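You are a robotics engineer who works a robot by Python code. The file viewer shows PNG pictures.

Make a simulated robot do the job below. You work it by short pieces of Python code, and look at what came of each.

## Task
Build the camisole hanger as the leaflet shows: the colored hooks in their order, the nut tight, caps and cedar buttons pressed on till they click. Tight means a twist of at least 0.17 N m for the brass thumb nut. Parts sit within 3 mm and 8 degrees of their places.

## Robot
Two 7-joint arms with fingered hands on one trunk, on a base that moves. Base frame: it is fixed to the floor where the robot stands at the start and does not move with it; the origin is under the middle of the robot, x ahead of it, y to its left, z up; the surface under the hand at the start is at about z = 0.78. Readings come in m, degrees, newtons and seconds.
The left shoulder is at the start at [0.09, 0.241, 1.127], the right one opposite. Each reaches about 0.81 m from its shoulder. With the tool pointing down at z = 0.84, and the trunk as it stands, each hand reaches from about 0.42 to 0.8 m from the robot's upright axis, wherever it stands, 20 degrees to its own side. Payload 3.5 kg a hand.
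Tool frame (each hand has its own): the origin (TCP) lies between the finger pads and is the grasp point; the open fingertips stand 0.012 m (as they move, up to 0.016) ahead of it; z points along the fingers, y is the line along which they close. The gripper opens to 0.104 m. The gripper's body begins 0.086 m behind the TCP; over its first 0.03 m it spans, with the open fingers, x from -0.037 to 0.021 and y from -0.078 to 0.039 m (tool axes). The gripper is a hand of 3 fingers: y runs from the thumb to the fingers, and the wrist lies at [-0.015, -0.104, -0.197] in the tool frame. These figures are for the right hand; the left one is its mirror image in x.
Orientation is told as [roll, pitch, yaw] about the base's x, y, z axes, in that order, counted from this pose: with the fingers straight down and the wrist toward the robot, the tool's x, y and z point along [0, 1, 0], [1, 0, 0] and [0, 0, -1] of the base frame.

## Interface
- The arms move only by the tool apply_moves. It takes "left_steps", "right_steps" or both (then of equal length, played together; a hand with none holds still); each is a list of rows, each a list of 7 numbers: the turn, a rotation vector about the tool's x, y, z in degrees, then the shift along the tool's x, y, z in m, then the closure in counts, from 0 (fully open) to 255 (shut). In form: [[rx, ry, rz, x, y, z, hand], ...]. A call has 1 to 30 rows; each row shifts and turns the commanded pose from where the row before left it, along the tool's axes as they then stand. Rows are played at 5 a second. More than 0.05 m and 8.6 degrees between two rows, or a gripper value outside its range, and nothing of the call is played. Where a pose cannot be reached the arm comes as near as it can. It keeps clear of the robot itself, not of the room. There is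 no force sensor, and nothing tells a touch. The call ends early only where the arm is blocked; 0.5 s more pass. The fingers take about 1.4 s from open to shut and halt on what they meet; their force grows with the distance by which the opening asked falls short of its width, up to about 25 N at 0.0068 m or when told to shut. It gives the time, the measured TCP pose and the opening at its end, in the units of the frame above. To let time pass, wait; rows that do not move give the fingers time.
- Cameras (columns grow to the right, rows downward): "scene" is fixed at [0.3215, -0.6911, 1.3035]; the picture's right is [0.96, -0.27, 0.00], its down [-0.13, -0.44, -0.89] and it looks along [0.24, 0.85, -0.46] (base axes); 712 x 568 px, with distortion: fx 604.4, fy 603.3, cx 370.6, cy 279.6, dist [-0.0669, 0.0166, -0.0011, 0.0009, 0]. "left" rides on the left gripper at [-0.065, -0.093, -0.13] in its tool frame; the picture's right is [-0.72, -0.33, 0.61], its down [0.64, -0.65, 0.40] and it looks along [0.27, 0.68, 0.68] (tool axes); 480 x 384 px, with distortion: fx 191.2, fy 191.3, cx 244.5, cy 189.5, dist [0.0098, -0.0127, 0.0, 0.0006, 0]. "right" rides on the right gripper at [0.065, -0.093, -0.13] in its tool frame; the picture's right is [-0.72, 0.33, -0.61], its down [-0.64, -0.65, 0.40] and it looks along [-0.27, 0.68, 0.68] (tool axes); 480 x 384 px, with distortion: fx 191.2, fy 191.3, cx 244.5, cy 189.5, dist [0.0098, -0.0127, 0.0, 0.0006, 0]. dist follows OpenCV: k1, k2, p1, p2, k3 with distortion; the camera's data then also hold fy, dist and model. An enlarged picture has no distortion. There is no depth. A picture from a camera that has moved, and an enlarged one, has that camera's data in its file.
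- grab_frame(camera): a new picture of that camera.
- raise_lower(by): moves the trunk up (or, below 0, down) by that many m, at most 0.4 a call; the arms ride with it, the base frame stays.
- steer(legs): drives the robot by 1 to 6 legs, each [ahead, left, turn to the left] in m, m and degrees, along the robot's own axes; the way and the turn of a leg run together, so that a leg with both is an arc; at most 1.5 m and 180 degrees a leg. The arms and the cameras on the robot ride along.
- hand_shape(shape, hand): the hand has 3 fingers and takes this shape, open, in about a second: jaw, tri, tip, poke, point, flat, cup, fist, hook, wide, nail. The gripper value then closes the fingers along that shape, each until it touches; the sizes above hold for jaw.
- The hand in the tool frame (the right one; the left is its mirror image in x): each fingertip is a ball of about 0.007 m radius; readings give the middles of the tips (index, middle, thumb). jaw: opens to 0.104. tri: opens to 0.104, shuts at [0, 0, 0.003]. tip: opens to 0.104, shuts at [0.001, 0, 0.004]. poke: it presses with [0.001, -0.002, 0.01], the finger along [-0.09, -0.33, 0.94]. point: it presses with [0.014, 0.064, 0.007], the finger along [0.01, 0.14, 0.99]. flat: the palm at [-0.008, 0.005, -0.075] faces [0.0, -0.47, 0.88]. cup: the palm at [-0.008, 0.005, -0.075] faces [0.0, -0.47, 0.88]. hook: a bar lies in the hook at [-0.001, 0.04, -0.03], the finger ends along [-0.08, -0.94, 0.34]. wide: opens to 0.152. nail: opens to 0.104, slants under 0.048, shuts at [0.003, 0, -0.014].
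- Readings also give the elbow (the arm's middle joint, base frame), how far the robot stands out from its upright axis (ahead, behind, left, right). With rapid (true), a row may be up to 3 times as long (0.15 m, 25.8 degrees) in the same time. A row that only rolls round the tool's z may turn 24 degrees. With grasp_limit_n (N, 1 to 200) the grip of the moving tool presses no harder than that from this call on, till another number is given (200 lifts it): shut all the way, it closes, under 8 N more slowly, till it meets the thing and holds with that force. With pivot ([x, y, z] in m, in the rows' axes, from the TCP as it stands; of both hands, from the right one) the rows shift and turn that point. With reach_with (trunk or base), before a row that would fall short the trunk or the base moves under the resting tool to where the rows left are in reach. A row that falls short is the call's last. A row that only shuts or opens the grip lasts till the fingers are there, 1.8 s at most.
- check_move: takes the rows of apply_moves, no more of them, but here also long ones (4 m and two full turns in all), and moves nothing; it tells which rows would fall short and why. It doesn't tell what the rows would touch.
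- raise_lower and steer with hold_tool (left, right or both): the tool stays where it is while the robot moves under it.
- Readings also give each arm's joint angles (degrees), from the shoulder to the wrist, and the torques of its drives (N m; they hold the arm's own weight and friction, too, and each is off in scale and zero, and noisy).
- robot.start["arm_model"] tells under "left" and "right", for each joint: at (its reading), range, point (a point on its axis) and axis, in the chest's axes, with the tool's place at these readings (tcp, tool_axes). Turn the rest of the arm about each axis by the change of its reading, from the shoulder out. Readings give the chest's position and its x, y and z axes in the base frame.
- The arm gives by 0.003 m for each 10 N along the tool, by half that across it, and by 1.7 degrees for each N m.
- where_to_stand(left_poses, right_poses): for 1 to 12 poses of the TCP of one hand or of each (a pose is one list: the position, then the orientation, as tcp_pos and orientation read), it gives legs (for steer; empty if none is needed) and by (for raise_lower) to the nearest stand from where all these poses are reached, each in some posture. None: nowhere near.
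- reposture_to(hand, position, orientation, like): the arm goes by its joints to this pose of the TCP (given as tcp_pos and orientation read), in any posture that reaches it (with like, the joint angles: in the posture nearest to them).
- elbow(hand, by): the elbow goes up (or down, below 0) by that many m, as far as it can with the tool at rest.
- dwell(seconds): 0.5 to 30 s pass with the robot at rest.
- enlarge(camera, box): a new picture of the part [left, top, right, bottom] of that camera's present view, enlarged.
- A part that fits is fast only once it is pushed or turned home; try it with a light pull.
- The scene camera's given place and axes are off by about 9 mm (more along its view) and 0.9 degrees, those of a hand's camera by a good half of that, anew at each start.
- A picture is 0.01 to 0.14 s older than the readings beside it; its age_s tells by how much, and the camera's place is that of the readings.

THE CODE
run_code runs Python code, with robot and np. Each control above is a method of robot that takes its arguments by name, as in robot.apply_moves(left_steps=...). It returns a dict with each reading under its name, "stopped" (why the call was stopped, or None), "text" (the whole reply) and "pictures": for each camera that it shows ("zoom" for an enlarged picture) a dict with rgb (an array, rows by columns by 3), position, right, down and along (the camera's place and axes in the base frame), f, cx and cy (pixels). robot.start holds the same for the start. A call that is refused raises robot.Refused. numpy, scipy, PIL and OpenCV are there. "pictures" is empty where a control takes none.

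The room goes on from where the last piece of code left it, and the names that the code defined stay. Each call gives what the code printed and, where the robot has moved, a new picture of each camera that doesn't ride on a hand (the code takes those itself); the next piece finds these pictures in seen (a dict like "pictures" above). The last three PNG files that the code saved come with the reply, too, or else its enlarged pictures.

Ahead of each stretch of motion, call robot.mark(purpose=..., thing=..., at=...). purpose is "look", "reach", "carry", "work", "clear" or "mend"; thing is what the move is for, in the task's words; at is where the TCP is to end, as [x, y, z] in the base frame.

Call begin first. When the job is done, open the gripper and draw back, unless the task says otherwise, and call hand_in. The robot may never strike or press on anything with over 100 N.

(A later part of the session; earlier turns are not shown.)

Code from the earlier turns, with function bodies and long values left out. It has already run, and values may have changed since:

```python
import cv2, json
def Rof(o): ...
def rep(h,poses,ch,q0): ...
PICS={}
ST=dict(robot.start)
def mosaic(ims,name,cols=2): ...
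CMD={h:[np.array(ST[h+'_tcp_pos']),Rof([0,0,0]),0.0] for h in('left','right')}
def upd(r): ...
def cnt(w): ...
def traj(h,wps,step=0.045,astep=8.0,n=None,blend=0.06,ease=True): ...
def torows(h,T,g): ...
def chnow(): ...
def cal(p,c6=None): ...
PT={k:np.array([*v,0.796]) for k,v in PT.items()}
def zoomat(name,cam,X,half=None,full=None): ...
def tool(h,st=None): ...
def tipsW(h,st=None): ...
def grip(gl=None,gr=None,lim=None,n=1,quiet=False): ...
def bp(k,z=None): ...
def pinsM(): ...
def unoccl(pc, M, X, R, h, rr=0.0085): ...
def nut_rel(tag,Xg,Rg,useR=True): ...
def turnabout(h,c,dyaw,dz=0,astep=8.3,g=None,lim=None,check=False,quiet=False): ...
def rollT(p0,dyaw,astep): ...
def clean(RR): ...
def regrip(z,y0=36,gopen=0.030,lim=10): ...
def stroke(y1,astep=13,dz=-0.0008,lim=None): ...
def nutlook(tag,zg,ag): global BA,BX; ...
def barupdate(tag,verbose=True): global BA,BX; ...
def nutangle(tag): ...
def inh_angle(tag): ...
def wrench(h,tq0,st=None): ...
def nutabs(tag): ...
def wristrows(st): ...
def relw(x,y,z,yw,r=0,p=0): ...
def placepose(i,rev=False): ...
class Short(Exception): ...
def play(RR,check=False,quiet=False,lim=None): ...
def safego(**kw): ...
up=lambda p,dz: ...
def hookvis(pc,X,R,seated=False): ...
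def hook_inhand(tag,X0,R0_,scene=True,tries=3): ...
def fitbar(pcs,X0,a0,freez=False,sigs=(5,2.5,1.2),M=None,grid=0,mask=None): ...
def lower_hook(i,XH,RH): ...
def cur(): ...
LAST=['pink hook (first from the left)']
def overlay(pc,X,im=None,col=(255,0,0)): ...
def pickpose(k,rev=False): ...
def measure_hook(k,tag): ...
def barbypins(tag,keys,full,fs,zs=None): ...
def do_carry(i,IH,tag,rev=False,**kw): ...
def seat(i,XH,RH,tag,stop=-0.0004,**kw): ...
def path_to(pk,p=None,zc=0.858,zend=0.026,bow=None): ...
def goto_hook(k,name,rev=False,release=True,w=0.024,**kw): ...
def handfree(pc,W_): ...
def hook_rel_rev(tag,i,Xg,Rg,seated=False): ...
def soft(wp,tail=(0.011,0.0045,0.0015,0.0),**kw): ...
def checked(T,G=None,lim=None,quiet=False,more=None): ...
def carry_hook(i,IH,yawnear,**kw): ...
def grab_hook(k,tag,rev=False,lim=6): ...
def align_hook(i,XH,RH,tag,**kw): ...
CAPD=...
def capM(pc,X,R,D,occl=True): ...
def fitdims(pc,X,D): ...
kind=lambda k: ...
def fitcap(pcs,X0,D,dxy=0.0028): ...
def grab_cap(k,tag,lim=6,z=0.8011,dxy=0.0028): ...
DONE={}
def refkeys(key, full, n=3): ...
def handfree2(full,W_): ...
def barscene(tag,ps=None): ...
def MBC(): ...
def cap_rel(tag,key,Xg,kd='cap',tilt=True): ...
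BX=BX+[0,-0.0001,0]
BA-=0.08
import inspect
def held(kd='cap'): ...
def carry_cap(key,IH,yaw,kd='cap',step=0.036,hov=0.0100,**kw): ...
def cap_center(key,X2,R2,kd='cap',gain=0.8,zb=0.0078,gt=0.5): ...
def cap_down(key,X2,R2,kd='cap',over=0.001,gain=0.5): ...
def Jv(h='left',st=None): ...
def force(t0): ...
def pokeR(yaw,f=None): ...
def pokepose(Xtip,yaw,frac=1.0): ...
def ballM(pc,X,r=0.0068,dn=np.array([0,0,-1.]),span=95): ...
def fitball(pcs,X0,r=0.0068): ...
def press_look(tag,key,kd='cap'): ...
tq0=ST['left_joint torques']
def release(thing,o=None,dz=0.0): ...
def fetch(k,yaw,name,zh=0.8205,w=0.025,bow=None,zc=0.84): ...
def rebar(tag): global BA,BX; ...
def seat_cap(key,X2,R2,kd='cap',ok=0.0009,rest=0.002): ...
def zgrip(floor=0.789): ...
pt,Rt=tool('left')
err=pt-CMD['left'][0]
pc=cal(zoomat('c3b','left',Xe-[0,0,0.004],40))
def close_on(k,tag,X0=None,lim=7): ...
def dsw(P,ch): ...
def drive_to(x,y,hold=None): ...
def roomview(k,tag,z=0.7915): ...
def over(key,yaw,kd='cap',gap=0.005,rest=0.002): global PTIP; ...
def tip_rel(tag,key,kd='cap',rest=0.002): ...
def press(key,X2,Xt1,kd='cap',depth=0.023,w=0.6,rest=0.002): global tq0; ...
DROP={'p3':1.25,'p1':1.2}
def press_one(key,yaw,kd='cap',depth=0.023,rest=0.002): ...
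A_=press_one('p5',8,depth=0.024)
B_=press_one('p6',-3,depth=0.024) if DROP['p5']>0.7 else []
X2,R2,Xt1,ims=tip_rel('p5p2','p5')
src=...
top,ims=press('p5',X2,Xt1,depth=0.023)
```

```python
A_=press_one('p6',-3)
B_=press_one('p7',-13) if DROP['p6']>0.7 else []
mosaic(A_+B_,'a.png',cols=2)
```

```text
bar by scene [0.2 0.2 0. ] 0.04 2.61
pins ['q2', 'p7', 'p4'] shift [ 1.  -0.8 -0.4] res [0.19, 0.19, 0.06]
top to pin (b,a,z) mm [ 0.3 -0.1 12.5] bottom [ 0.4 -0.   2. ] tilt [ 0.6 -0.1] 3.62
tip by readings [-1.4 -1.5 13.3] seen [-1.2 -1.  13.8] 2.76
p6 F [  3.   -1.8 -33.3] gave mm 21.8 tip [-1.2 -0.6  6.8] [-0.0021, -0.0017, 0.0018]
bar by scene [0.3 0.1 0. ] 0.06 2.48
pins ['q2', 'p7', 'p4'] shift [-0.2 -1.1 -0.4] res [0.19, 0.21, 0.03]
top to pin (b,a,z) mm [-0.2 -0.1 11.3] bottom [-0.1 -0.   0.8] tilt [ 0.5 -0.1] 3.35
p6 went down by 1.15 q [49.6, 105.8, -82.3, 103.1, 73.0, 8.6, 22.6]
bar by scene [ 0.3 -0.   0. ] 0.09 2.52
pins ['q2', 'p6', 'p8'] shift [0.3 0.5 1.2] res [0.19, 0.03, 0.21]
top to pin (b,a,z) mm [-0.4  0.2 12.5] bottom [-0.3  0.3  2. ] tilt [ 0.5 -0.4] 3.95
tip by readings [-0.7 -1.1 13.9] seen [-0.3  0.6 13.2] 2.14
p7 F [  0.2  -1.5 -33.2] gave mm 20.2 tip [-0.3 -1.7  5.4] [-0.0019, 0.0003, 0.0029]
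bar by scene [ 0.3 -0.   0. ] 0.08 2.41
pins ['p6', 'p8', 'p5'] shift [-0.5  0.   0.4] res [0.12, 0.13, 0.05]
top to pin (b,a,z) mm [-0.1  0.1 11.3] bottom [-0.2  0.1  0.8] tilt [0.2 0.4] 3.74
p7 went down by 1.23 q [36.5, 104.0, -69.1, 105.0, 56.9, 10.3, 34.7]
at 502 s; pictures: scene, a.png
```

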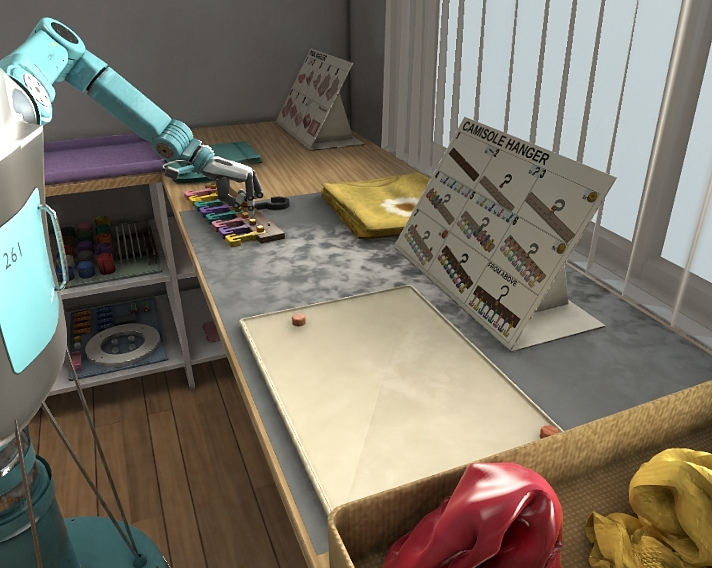

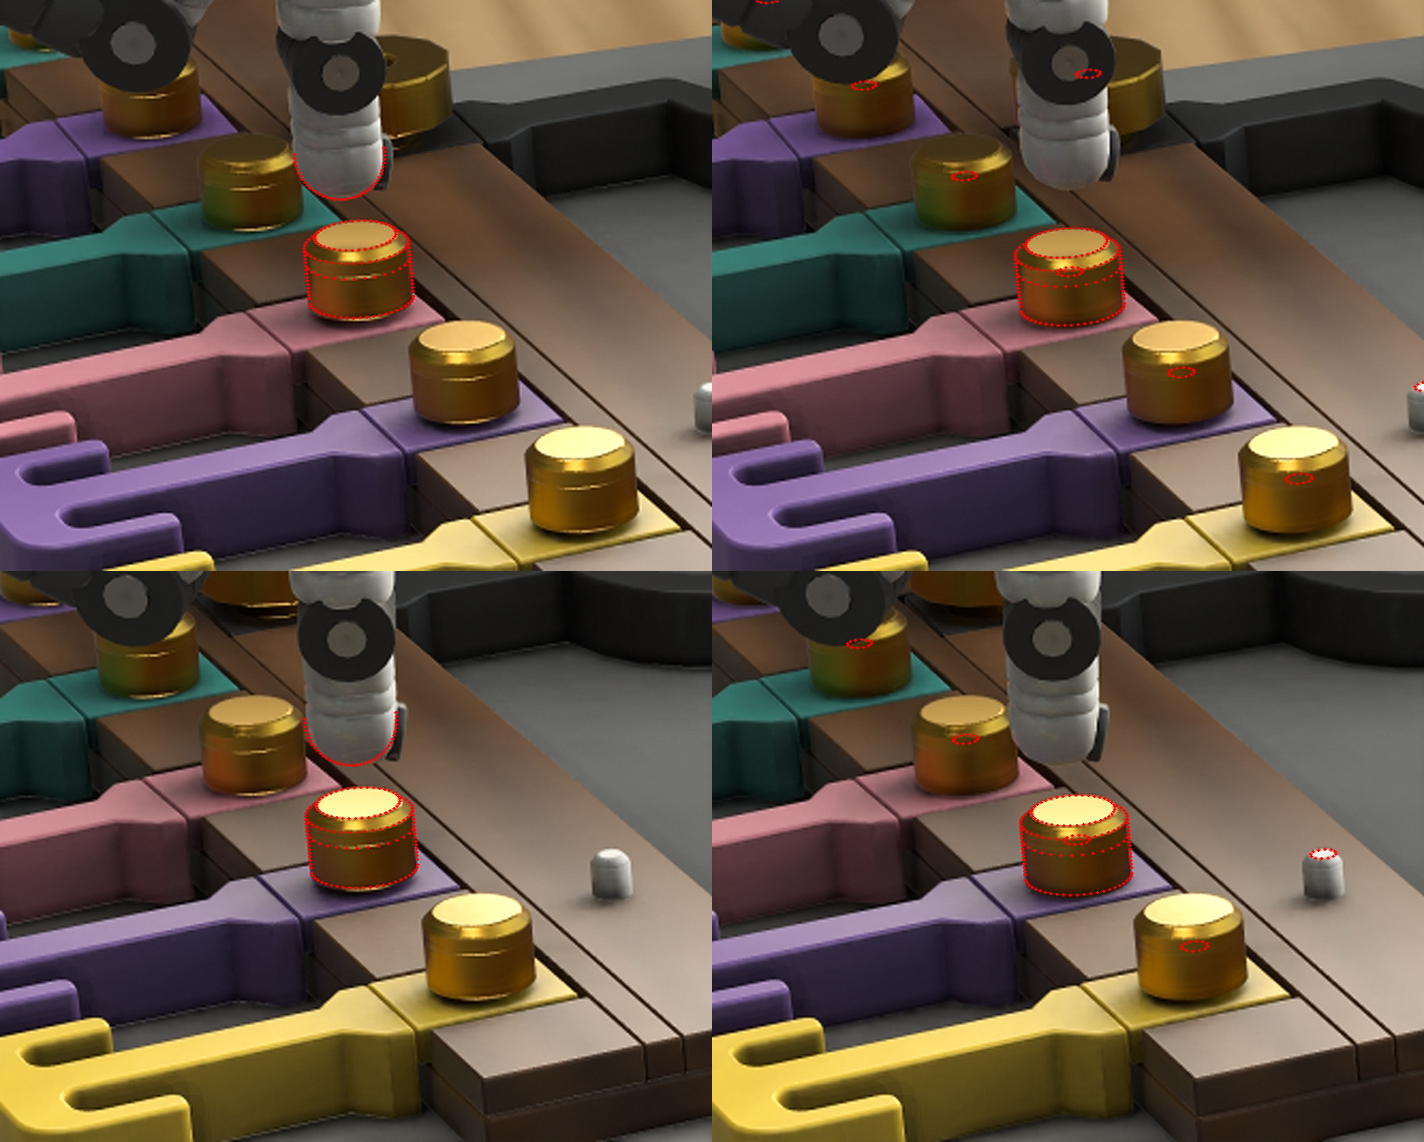

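```python
A_=press_one('p8',-22)
mosaic(A_,'a.png',cols=2)
print(DROP,DONE)
p=cur();pk=np.r_[PT['b1'][:2],0.82,0,0,-10]
T=traj('left',[[*p[:2],0.84,0,-12,p[5]],[0.42,0.35,0.845,0,0,-15],up(pk,0.025),pk,up(pk,-0.02)],blend=0.02)
play({'left':torows('left',T,None)},check=True)
rep('left',[[0.42,0.35,0.845,0,0,-15],pk],chnow(),ST['left_joint angles'])
```

```text
bar by scene [0.4 0.  0. ] 0.03 2.22
pins ['p7', 'p6'] shift [-0.9 -0.   0.9] res [0.04, 0.04]
top to pin (b,a,z) mm [-0.6 -0.2 12.4] bottom [-0.6 -0.2  1.9] tilt [-0.2  0.2] 3.89
tip by readings [-0.7 -2.6 11.5] seen [-1.8 -4.9 11.8] 2.03
p8 F [  0.5   1.3 -30.8] gave mm 20.7 tip [-0.5  0.1  6.4] [-0.0026, 0.0001, 0.0029]
bar by scene [ 0.2 -0.   0. ] 0.15 2.31
pins ['p7', 'p6'] shift [ 0.2 -0.8 -1.4] res [0.03, 0.03]
top to pin (b,a,z) mm [-0.3 -0.1 11.2] bottom [-0.2 -0.1  0.7] tilt [ 0.2 -0.4] 3.9
p8 went down by 1.2 q [18.5, 102.6, -50.0, 105.3, 40.1, 11.8, 48.4]
{'p3': 1.25, 'p1': 1.2, 'p2': np.float64(1.16), 'p4': np.float64(1.09), 'p5': np.float64(1.26), 'p6': np.float64(1.15), 'p7': np.float64(1.23), 'p8': np.float64(1.2)} {'p3': 0.0112, 'p4': 0.011339542950980497, 'p5': 0.011278758202416306, 'p6': 0.011325832046324646, 'p7': 0.011272710900310456, 'p8': 0.011243968460172393, 'p1': 0.011543186996441634, 'p2': 0.011255584154545861}
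12 rows every row is in reach
[  0.42    0.35    0.845   0.      0.    -15.   ] [ 46.  67. -44. 126.  46. -67.  43.] err 0.000 marg 18 [0.14 0.6  1.03]
[  0.426   0.153   0.82    0.      0.    -10.   ] [ 78.  33. -85. 115.  33. -82.  78.] err 0.000 marg 29 [0.28 0.46 1.02]
at 506 s; pictures: scene, a.png
```

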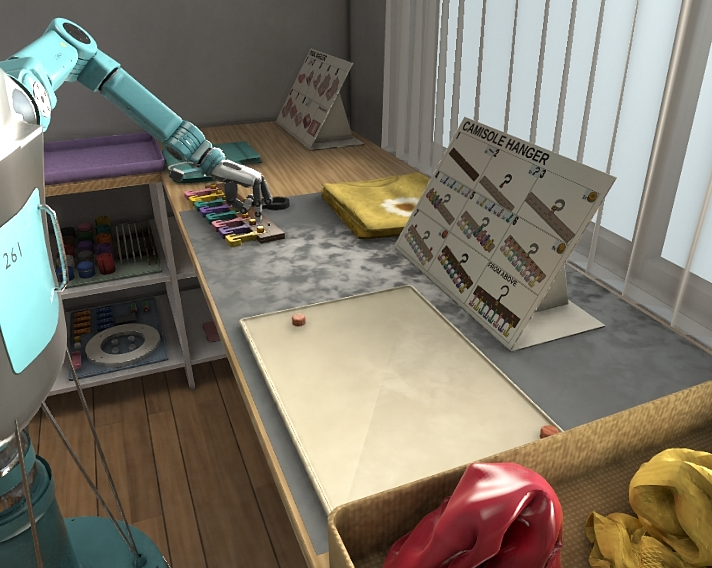

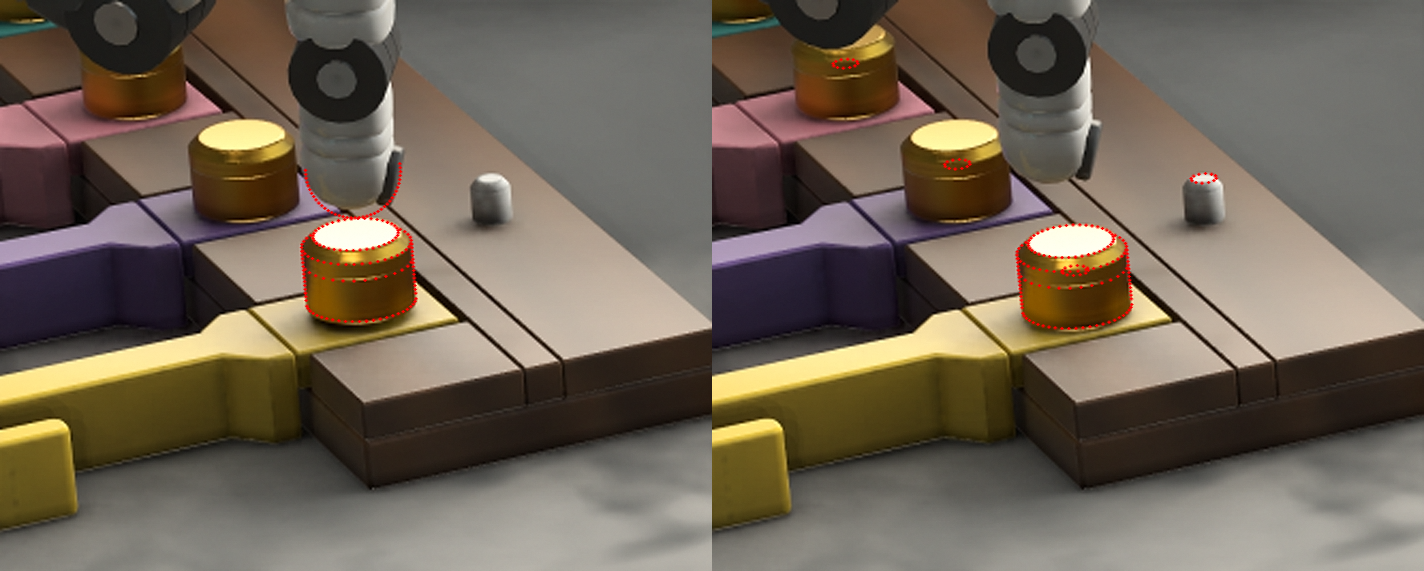

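```python
LAST[0]='cedar button (left)';yaw=0
pk=np.r_[PT['b1'][:2]-(Rof([0,0,yaw])@[0,0.001,0])[:2],0.8005,0,0,yaw];p=cur()
robot.mark(purpose='reach',thing=LAST[0],at=[*map(float,pk[:3])])
T=traj('left',[[*p[:2],0.84,p[3],p[4],p[5]],[0.42,0.35,0.845,0,-3,-12],up(pk,0.038)],blend=0.02)
checked(T,more=pk,quiet=True)
upd(robot.hand_shape(shape='tri',hand='left'));CMD['left'][2]=0
o=cnt(0.031)
play({'left':torows('left',np.array([up(pk,d) for d in (0.035,0.031,0.027,0.0235,0.022)]),[50,100,150,o,o])},lim=6)
rebar('rb4')
X1=roomview('b1','b1')
```

```text
left t=511.4 [0.4258 0.1488 0.8227] [0.4, 0.0, 0.1] w 0.0342 | minus cmd mm [ 0.7 -3.8  0.2] cmd ori [0. 0. 0.] 
   q [52.0, 20.6, -55.8, 113.7, 13.3, -101.2, 62.8] elbow [0.2302, 0.4089, 0.9187] 
   tips [[-0.0077, 0.0238, 0.0046], [0.009, 0.0237, 0.0035], [0.0, -0.0246, 0.0024]] tq [10.31, 0.39, 4.1, 2.56, -0.48, 0.4, -0.01]
bar [ 1.3 -0.4  0. ] 0.89 0.84
seen [0. 1. 0.] 2.41
at 511 s; pictures: scene, a.png
```

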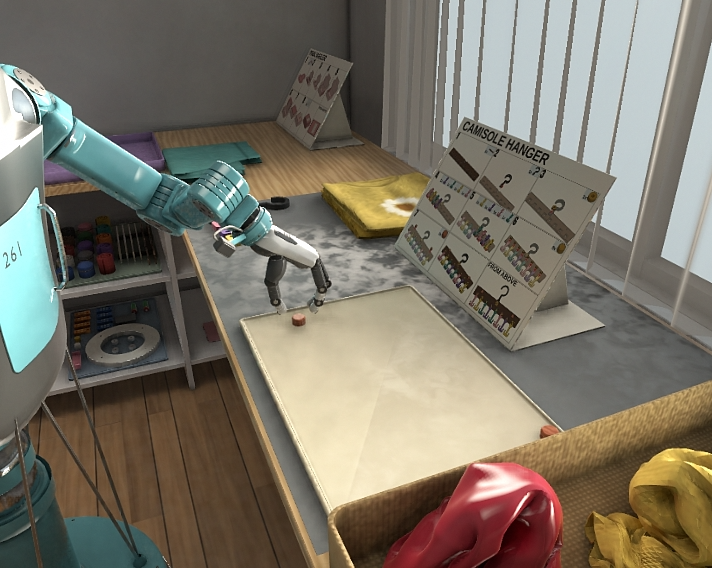

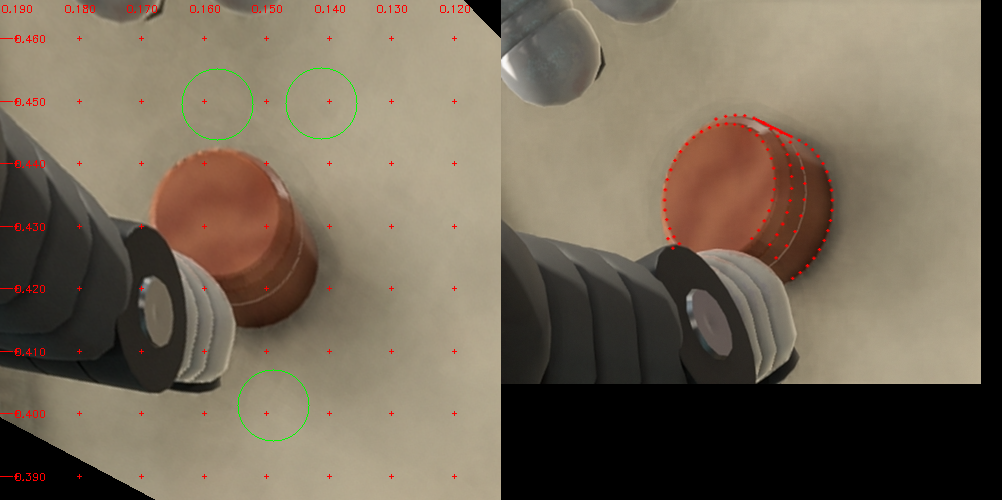

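```python
BX=BX-np.array([0.0013,-0.0004,0])+[0.0003,0,0];BA=BA-0.89+0.08
IH,ims=grab_cap('b1','b1',lim=6,z=zgrip()+0.0002,off=(0,-0.0006))
print(np.round(tipsW('left'),4))
zs=cal(zoomat('b1s','scene',PT['b1'],24))
mosaic(ims+[zs['rgb']],'a.png',cols=2)
```

```text
b1 seen [-0.  1.  0.] 2.44 track [ 0.7 -3.8  0.2]
left t=514.1 [0.4264 0.1533 0.8001] [0.3, 0.0, 0.1] w 0.0139 | minus cmd mm [ 1.8 -2.7  0.1] cmd ori [0. 0. 0.] 
   q [50.5, 22.2, -57.5, 112.3, 12.4, -97.3, 64.0] elbow [0.2241, 0.42, 0.9162] 
   tips [[-0.0095, 0.0126, 0.004], [0.0088, 0.0117, 0.0033], [-0.0005, -0.0174, 0.0029]] tq [8.8, 1.24, 3.02, 2.45, -0.39, 0.3, 0.0]
in hand [-2.1 -1.  -0.6] 2.78
[[0.439  0.1438 0.7961]
 [0.4381 0.1621 0.7968]
 [0.409  0.1528 0.7972]]
at 514 s; pictures: scene, a.png
```

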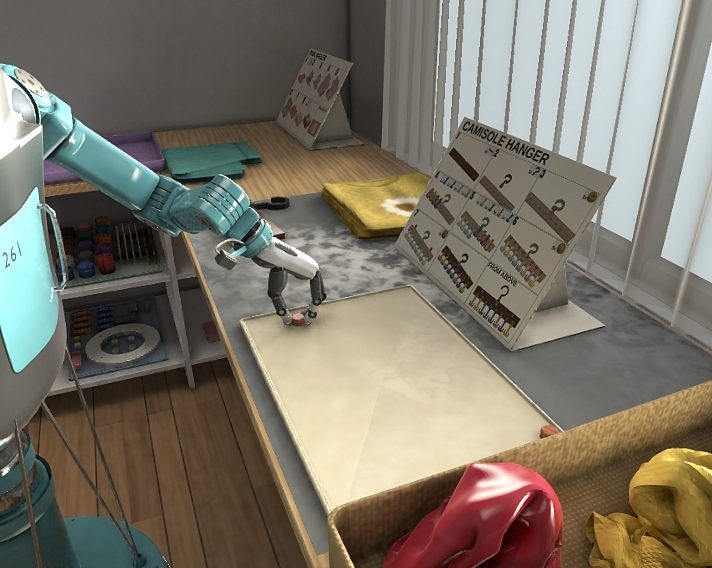

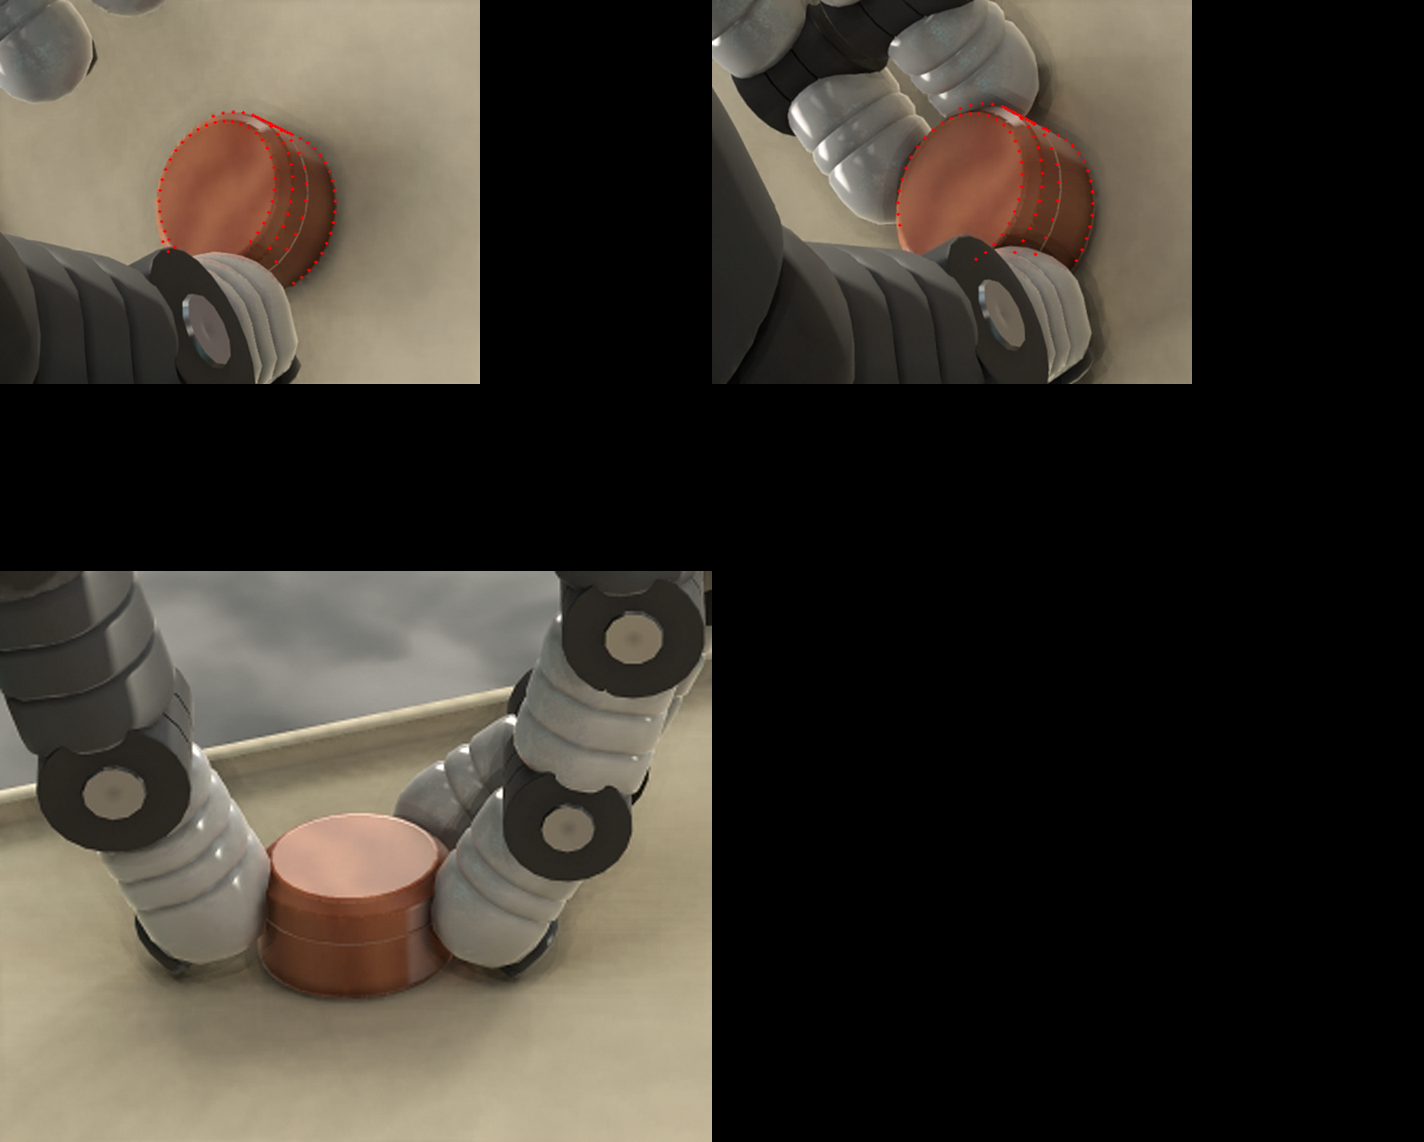

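```python
IH=(np.array([-0.001,-0.0008,-0.0005]),IH[1])
Xg=carry_cap('q1',IH,16,kd='btn',bow=[[0.44,0.42]],hov=0.0112,step=0.038)
X2,R2,ims2=cap_rel('q1a','q1',Xg,'btn')
mosaic(ims2,'a.png',cols=2)
```

```text
left t=519.4 [0.3465 0.8464 0.8187] [0.1, 0.1, 15.9] w 0.0157 | minus cmd mm [-1.2 -2.3  1.4] cmd ori [ 0.  0. 16.] 
   q [43.2, 91.7, -66.4, 50.4, 142.0, -34.2, -44.1] elbow [0.066, 0.64, 1.1225] 
   tips [[-0.0081, 0.0136, 0.004], [0.0086, 0.012, 0.0028], [-0.0005, -0.0174, 0.0029]] tq [3.32, 14.58, 3.73, -2.42, 0.16, 0.54, 0.03]
bar by scene [ 0.1 -0.   0. ] -0.04 3.29
pins ['p2', 'p1', 'p3'] shift [-0.3 -0.5 -0.4] res [0.13, 0.15, 0.16]
top to pin (b,a,z) mm [-1.4 -3.1 24.4] bottom [-1.7 -2.4 12.5] tilt [2.8 1.9] 2.34
at 519 s; pictures: scene, a.png
```

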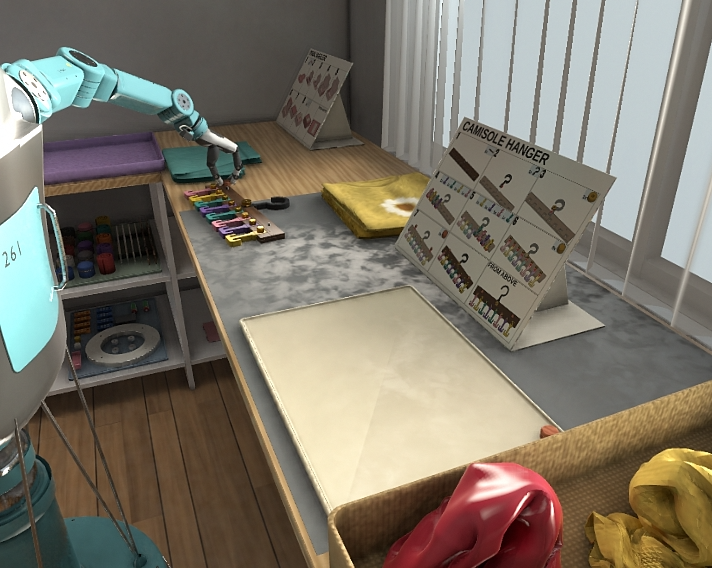

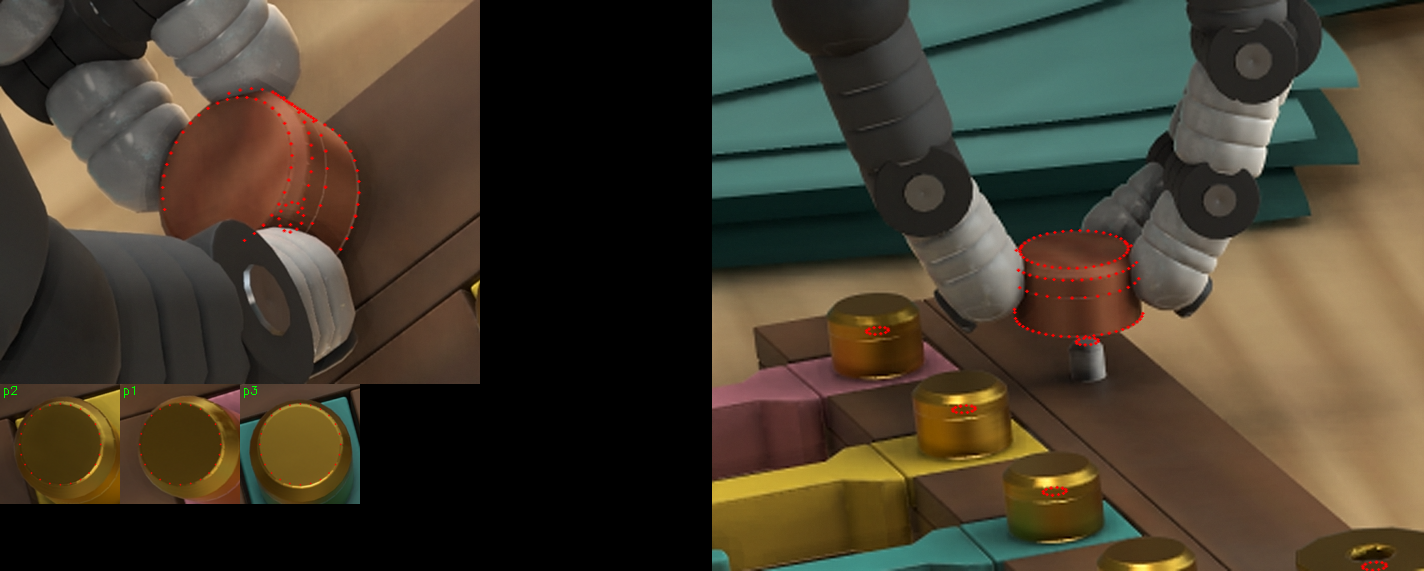

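```python
X2,R2=seat_cap('q1',X2,R2,kd='btn',ok=0.0011,rest=0.0016)
```

```text
bar by scene [ 0.1 -0.   0. ] -0.04 3.27
pins ['p2', 'p1', 'p3'] shift [0.8 1.5 0. ] res [0.16, 0.13, 0.13]
top to pin (b,a,z) mm [ 0.2 -1.  19.1] bottom [ 0.2 -1.4  7.2] tilt [-1.7 -0.5] 2.37
bar by scene [ 0.1 -0.   0. ] -0.04 3.27
pins ['p2', 'p3', 'p4'] shift [-0.2 -0.9  1.4] res [0.05, 0.13, 0.09]
top to pin (b,a,z) mm [-0.3  0.4 19.7] bottom [-0.3  0.1  7.8] tilt [-1.2 -0.5] 2.3
left t=521.4 [0.3473 0.8488 0.8085] [-1.7, -0.7, 16.0] w 0.0124 | minus cmd mm [-0.8 -3.2  1.6] cmd ori [-2.  -0.6 16. ] 
   q [42.9, 88.9, -66.8, 45.3, 147.6, -36.0, -49.5] elbow [0.0753, 0.6413, 1.1078] 
   tips [[-0.0081, 0.0136, 0.004], [0.0087, 0.013, 0.0042], [-0.0005, -0.0174, 0.0029]] tq [3.47, 13.74, 3.54, -2.8, 0.25, 0.47, -0.05]
bar by scene [ 0.1 -0.1  0. ] -0.03 3.16
pins ['p2', 'p3', 'p4'] shift [0.2 0.2 2. ] res [0.05, 0.16, 0.11]
top to pin (b,a,z) mm [ 0.2 -0.2 13.9] bottom [ 0.3 -0.3  2. ] tilt [-0.3 -0.6] 2.55
at 521 s; pictures: scene, a.png
```

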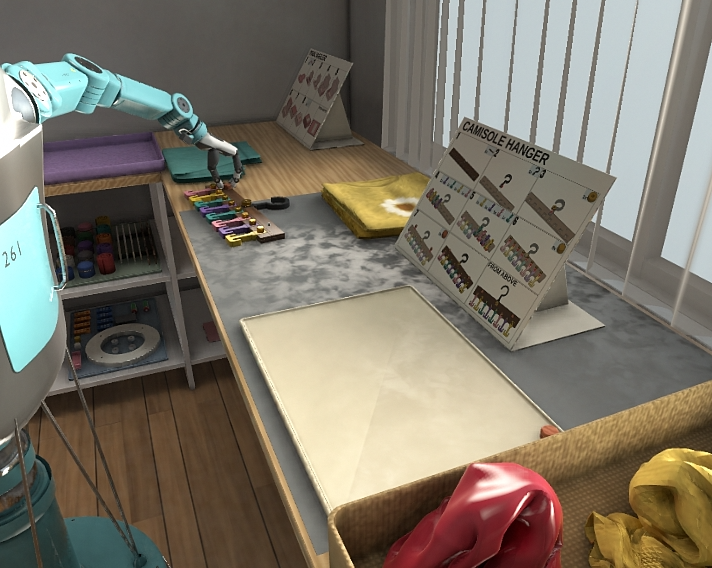

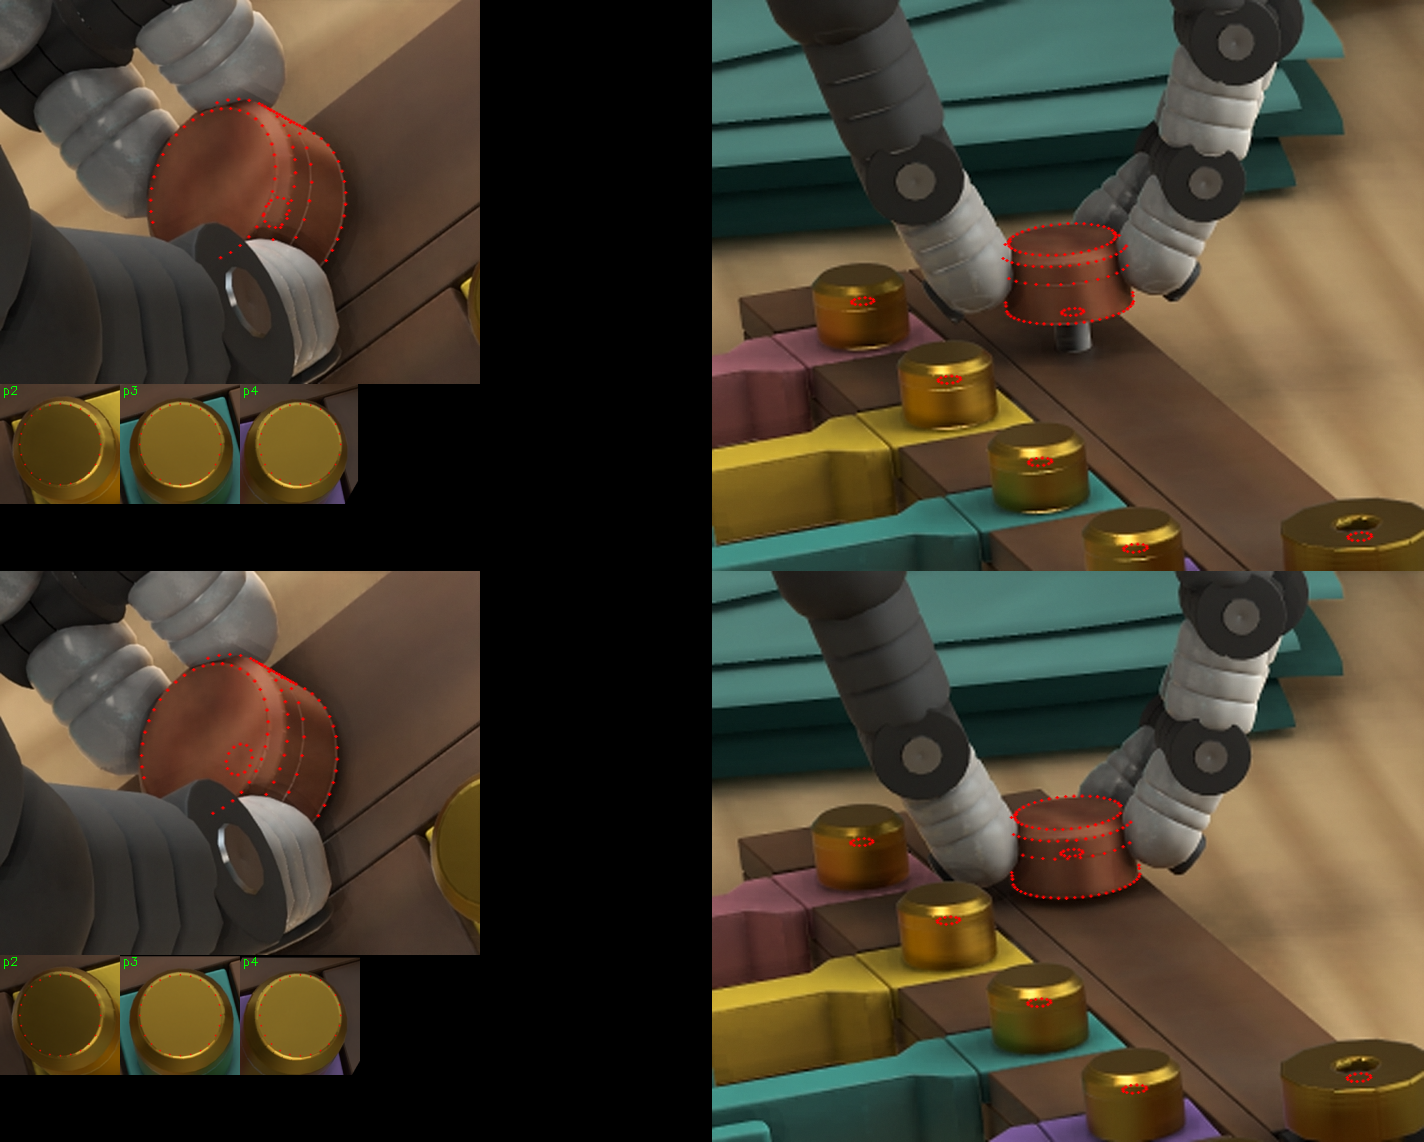

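```python
release('cedar button (left)',o=cnt(0.026))
robot.mark(purpose='work',thing='press cedar button home (left)',at=[*map(float,bp('q1',0.021))])
p=cur();h=np.r_[bp('q1')[:2]-[0.002,0.001],0.835,0,0,28]
play({'left':torows('left',np.array([p+(h-p)*np.array([0.5,0.5,0.7,0.5,0.5,0.5]),h]),None)},quiet=True)
upd(robot.hand_shape(shape='poke',hand='left'));CMD['left'][2]=0
A_=press_one('q1',36,'btn')
mosaic(A_+[PICS['q1pressed']['rgb']],'a.png',cols=2)
```

```text
bar by scene [ 0.1 -0.1  0. ] -0.04 3.27
pins ['p2', 'p3', 'p4'] shift [-0.5 -0.2 -0.3] res [0.13, 0.19, 0.07]
top to pin (b,a,z) mm [ 0.  -0.3 13.7] bottom [ 0.1 -0.3  1.8] tilt [ 0.3 -0.3] 2.51
tip by readings [-3.  -3.8 12.6] seen [-3.9 -5.2 14.8] 2.64
q1 F [  0.9   5.1 -30.1] gave mm 20.9 tip [-1.7 -2.2  4.7] [-0.003, -0.002, 0.0019]
bar by scene [0.2 0.1 0. ] -0.04 3.28
pins ['p2', 'p3', 'p4'] shift [-1.1 -0.7 -1.3] res [0.14, 0.22, 0.1]
top to pin (b,a,z) mm [-0.3 -0.5 12.6] bottom [-0.4 -0.4  0.7] tilt [0.3 0.2] 2.43
q1 went down by 1.04 q [35.6, 102.4, -76.5, 76.8, 131.1, 8.9, -5.5]
at 531 s; pictures: scene, a.png
```

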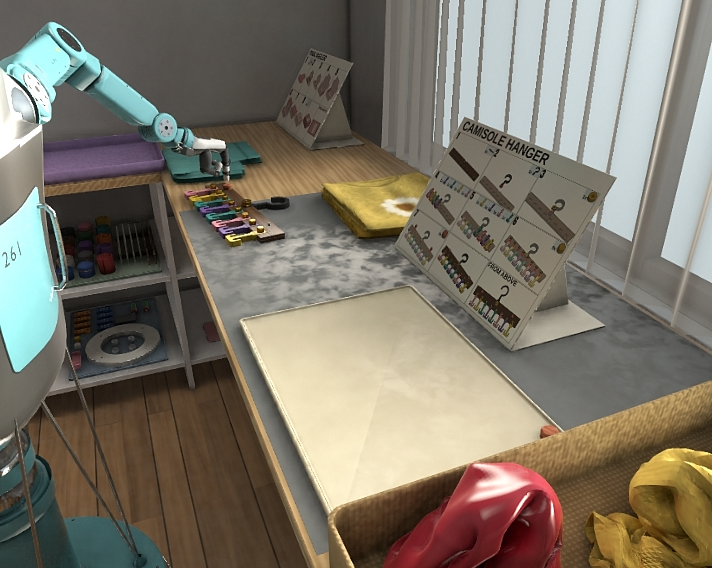

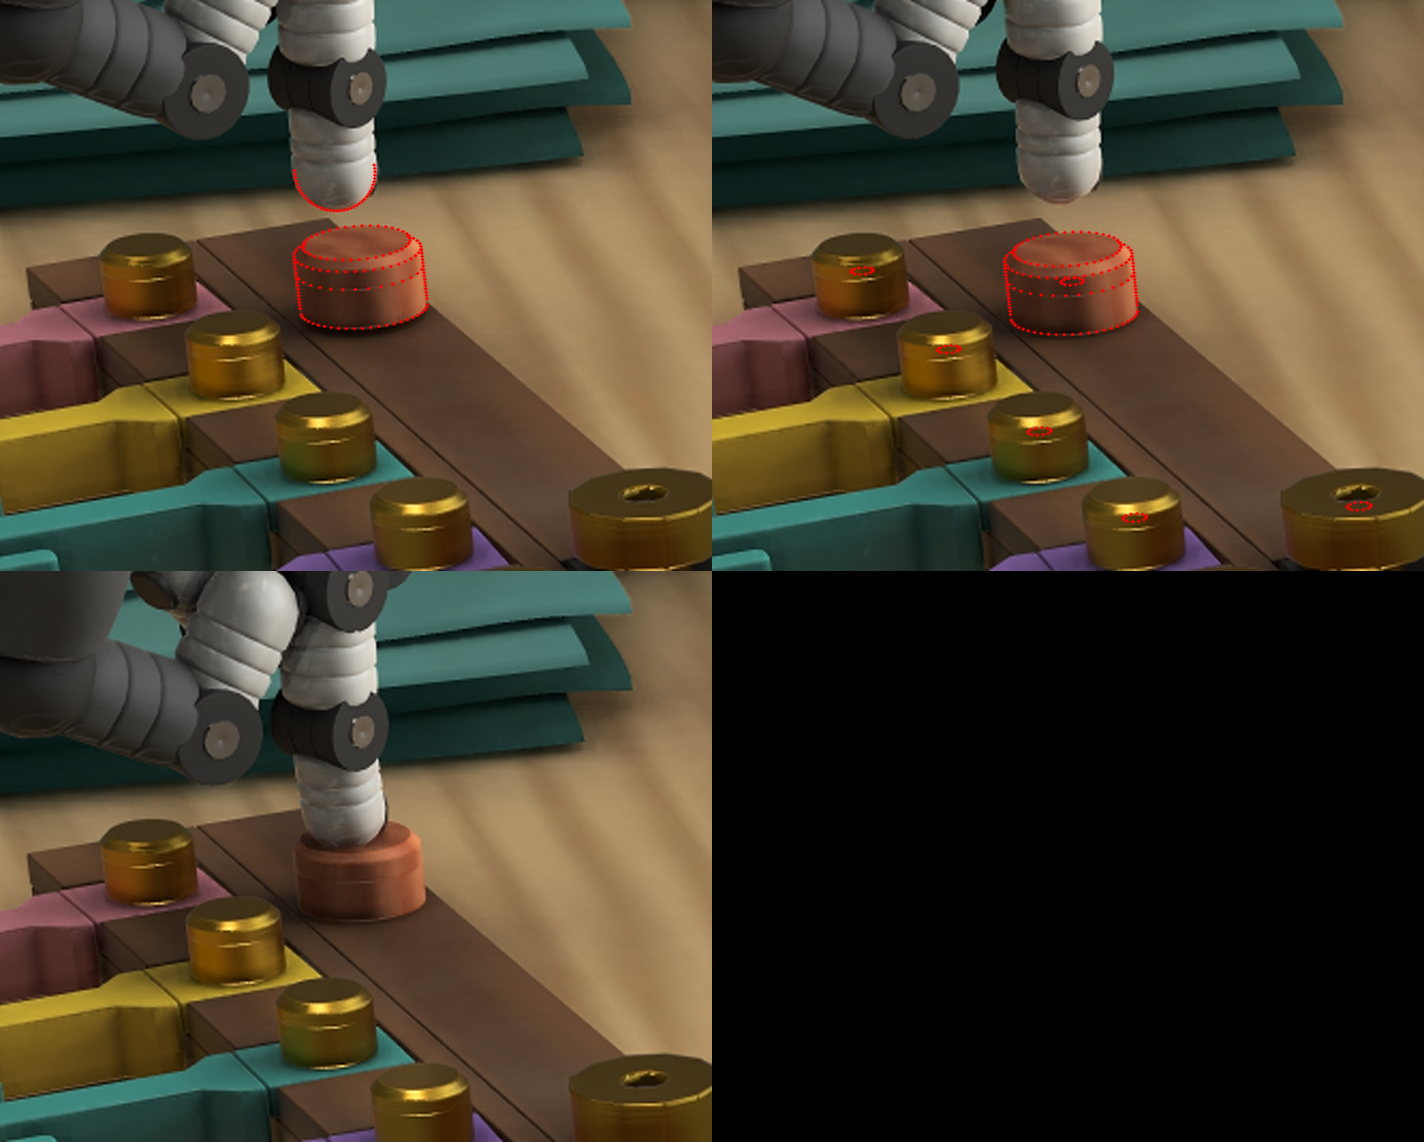

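```python
ch=chnow();q0=ST['left_joint angles']
for yaw in (16,25,32):
    p=np.r_[(bp('q1')-Rof([0,0,yaw])@[0,-0.0005,0])[:2],0.8335,0,0,yaw];c=cur()
    rep('left',[p,up(p,-0.026)],ch,q0)
    play({'left':torows('left',np.array([c+(p-c)*f for f in (0.3,0.7,1.0)]+[up(p,-0.026),up(p,0.01)]),None)},check=True)
```

```text
[ 0.348  0.848  0.834  0.     0.    16.   ] [ 74.  93. -92.  51. 135. -37. -40.] err 0.000 marg 29 [0.06 0.64 1.12]
[ 0.348  0.848  0.808  0.     0.    16.   ] [ 44.  90. -68.  48. 143. -34. -46.] err 0.000 marg 21 [0.07 0.64 1.11]
5 rows every row is in reach
[ 0.348  0.848  0.834  0.     0.    25.   ] [ 69.  95. -87.  58. 121. -31. -19.] err 0.000 marg 43 [0.05 0.64 1.13]
[ 0.348  0.848  0.808  0.     0.    25.   ] [ 57.  92. -81.  55. 130. -28. -25.] err 0.000 marg 34 [0.06 0.64 1.12]
5 rows every row is in reach
[ 0.348  0.848  0.834  0.     0.    32.   ] [ 58.  96. -78.  62. 110. -29.  -1.] err 0.000 marg 51 [0.05 0.64 1.14]
[ 0.348  0.848  0.808  0.     0.    32.   ] [ 52.  93. -76.  59. 115. -25.  -5.] err 0.000 marg 49 [0.06 0.64 1.13]
5 rows every row is in reach
at 531 s; pictures: scene
```

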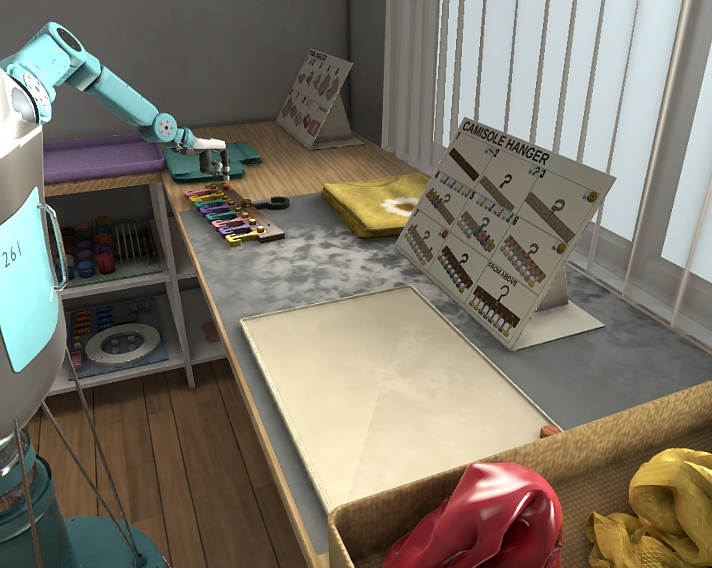

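```python
robot.mark(purpose='work',thing='light pull on the cedar button (left)',at=[*map(float,bp('q1',0.016))])
yaw=20;p=np.r_[bp('q1')[:2]+[0.001,0.002],0.8335,0,0,yaw];c=cur()
play({'left':torows('left',np.array([c+(p-c)*f for f in (0.3,0.7,1.0)]),None)},quiet=True)
upd(robot.hand_shape(shape='tri',hand='left'));CMD['left'][2]=0
Xs,Rs,_=cap_rel('q1h','q1',bp('q1',0.0126),'btn')
pc=cal(PICS['q1hh']);Xh,s,Ms=fitcap([pc],Xs,CAPD['btn']);pt,Rt=tool('left');err=pt-CMD['left'][0];print('seen',np.round((Xh-Xs)*1000,1),'track',np.round(err*1000,1))
p[:2]=(Xh-0.9*err-CMD['left'][1]@[0,-0.0005,0])[:2];p[2]=0.8085-0.6*err[2]
o=cnt(0.029)
play({'left':torows('left',np.array([up(p,d) for d in (0.024,0.022,0.019,0.015,0.010,0.005,0.001,0)]),[55,110,160,o,o,o,o,o])},quiet=True)
grip(gl=255,lim=5,quiet=True)
tq0=ST['left_joint torques']
Xa,Ra,ims=cap_rel('q1t','q1',bp('q1',0.0126),'btn')
play({'left':torows('left',np.array([up(p,0.0018),up(p,0.0035)]),None)})
Xb_,Rb_,ims2=cap_rel('q1u','q1',bp('q1',0.0126),'btn');print(force(tq0))
mosaic([PICS['q1ts']['rgb'],PICS['q1us']['rgb']],'a.png',cols=2)
```

```text
Traceback (most recent call last):
  File "code169", line 3, in <module>
    play({'left':torows('left',np.array([c+(p-c)*f for f in (0.3,0.7,1.0)]),None)},quiet=True)
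    ~~~~^^^^^^^^^^^^^^^^^^^^^^^^^^^^^^^^^^^^^^^^^^^^^^^^^^^^^^^^^^^^^^^^^^^^^^^^^^^^^^^^^^^^^^
Refused: row 2 steps farther than a row can; nothing moved
at 531 s; pictures: scene
```

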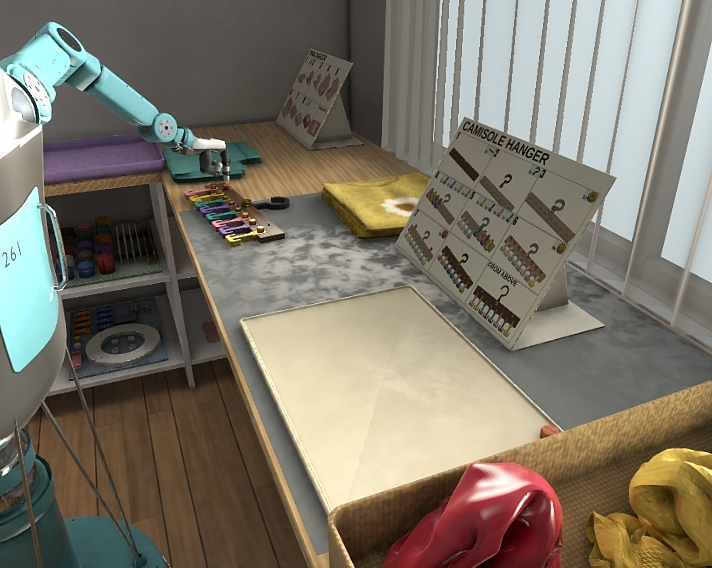

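```python
yaw=20;p=np.r_[bp('q1')[:2]+[0.001,0.002],0.8335,0,0,yaw];c=cur()
play({'left':torows('left',np.array([c+(p-c)*f for f in (0.2,0.5,0.8,1.0)]),None)},quiet=True)
upd(robot.hand_shape(shape='tri',hand='left'));CMD['left'][2]=0
Xs,Rs,_=cap_rel('q1h','q1',bp('q1',0.0126),'btn')
pc=cal(PICS['q1hh']);Xh,s,Ms=fitcap([pc],Xs,CAPD['btn']);pt,Rt=tool('left');err=pt-CMD['left'][0];print('seen',np.round((Xh-Xs)*1000,1),'track',np.round(err*1000,1))
p[:2]=(Xh-0.9*err-CMD['left'][1]@[0,-0.0005,0])[:2];p[2]=0.8085-0.6*err[2]
o=cnt(0.029)
play({'left':torows('left',np.array([up(p,d) for d in (0.024,0.022,0.019,0.015,0.010,0.005,0.001,0)]),[55,110,160,o,o,o,o,o])},quiet=True)
grip(gl=255,lim=5,quiet=True)
tq0=ST['left_joint torques']
Xa,Ra,ims=cap_rel('q1t','q1',bp('q1',0.0126),'btn')
play({'left':torows('left',np.array([up(p,0.0018),up(p,0.0035)]),None)})
Xb_,Rb_,ims2=cap_rel('q1u','q1',bp('q1',0.0126),'btn');print(force(tq0))
mosaic([PICS['q1ts']['rgb'],PICS['q1us']['rgb']],'a.png',cols=2)
```

```text
bar by scene [0.2 0.  0. ] -0.04 3.28
pins ['p2', 'p1', 'p3'] shift [ 1.1  0.9 -3.1] res [0.74, 0.73, 0.48]
top to pin (b,a,z) mm [ 0.   0.4 12.3] bottom [-0.1  0.4  0.4] tilt [-0.3  0.4] 2.12
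seen [ 0.2 -0.3  0. ] track [-0.6 -2.4  1.5]
bar by scene [1.1 0.3 0. ] -0.51 3.11
pins ['p2', 'p3', 'p4'] shift [ 1.2  1.9 -0.7] res [0.14, 0.19, 0.11]
top to pin (b,a,z) mm [ 0.1 -0.1 12.4] bottom [ 0.2 -0.   0.5] tilt [ 0.5 -0.4] 2.37
left t=543.8 [0.35   0.8469 0.8121] [0.2, -0.2, 20.2] w 0.0146 | minus cmd mm [ 1.6 -3.1  1. ] cmd ori [ 0.  0. 20.] 
   q [72.6, 91.8, -94.7, 52.9, 134.2, -30.8, -34.5] elbow [0.0608, 0.6402, 1.121] 
   tips [[-0.0091, 0.0124, 0.0038], [0.0089, 0.0144, 0.0028], [0.0001, -0.0134, 0.0021]] tq [3.26, 8.39, 3.69, -2.59, -0.04, 0.42, 0.0]
bar by scene [1.  0.3 0. ] -0.46 3.14
pins ['p2', 'p3', 'p4'] shift [-0.3  0.5  0.6] res [0.07, 0.15, 0.08]
top to pin (b,a,z) mm [-0.3 -0.3 12.3] bottom [ 0.  -0.3  0.4] tilt [ 0.6 -1.2] 2.35
[ 0.4 -0.1 -0.7]
at 544 s; pictures: scene, a.png
```

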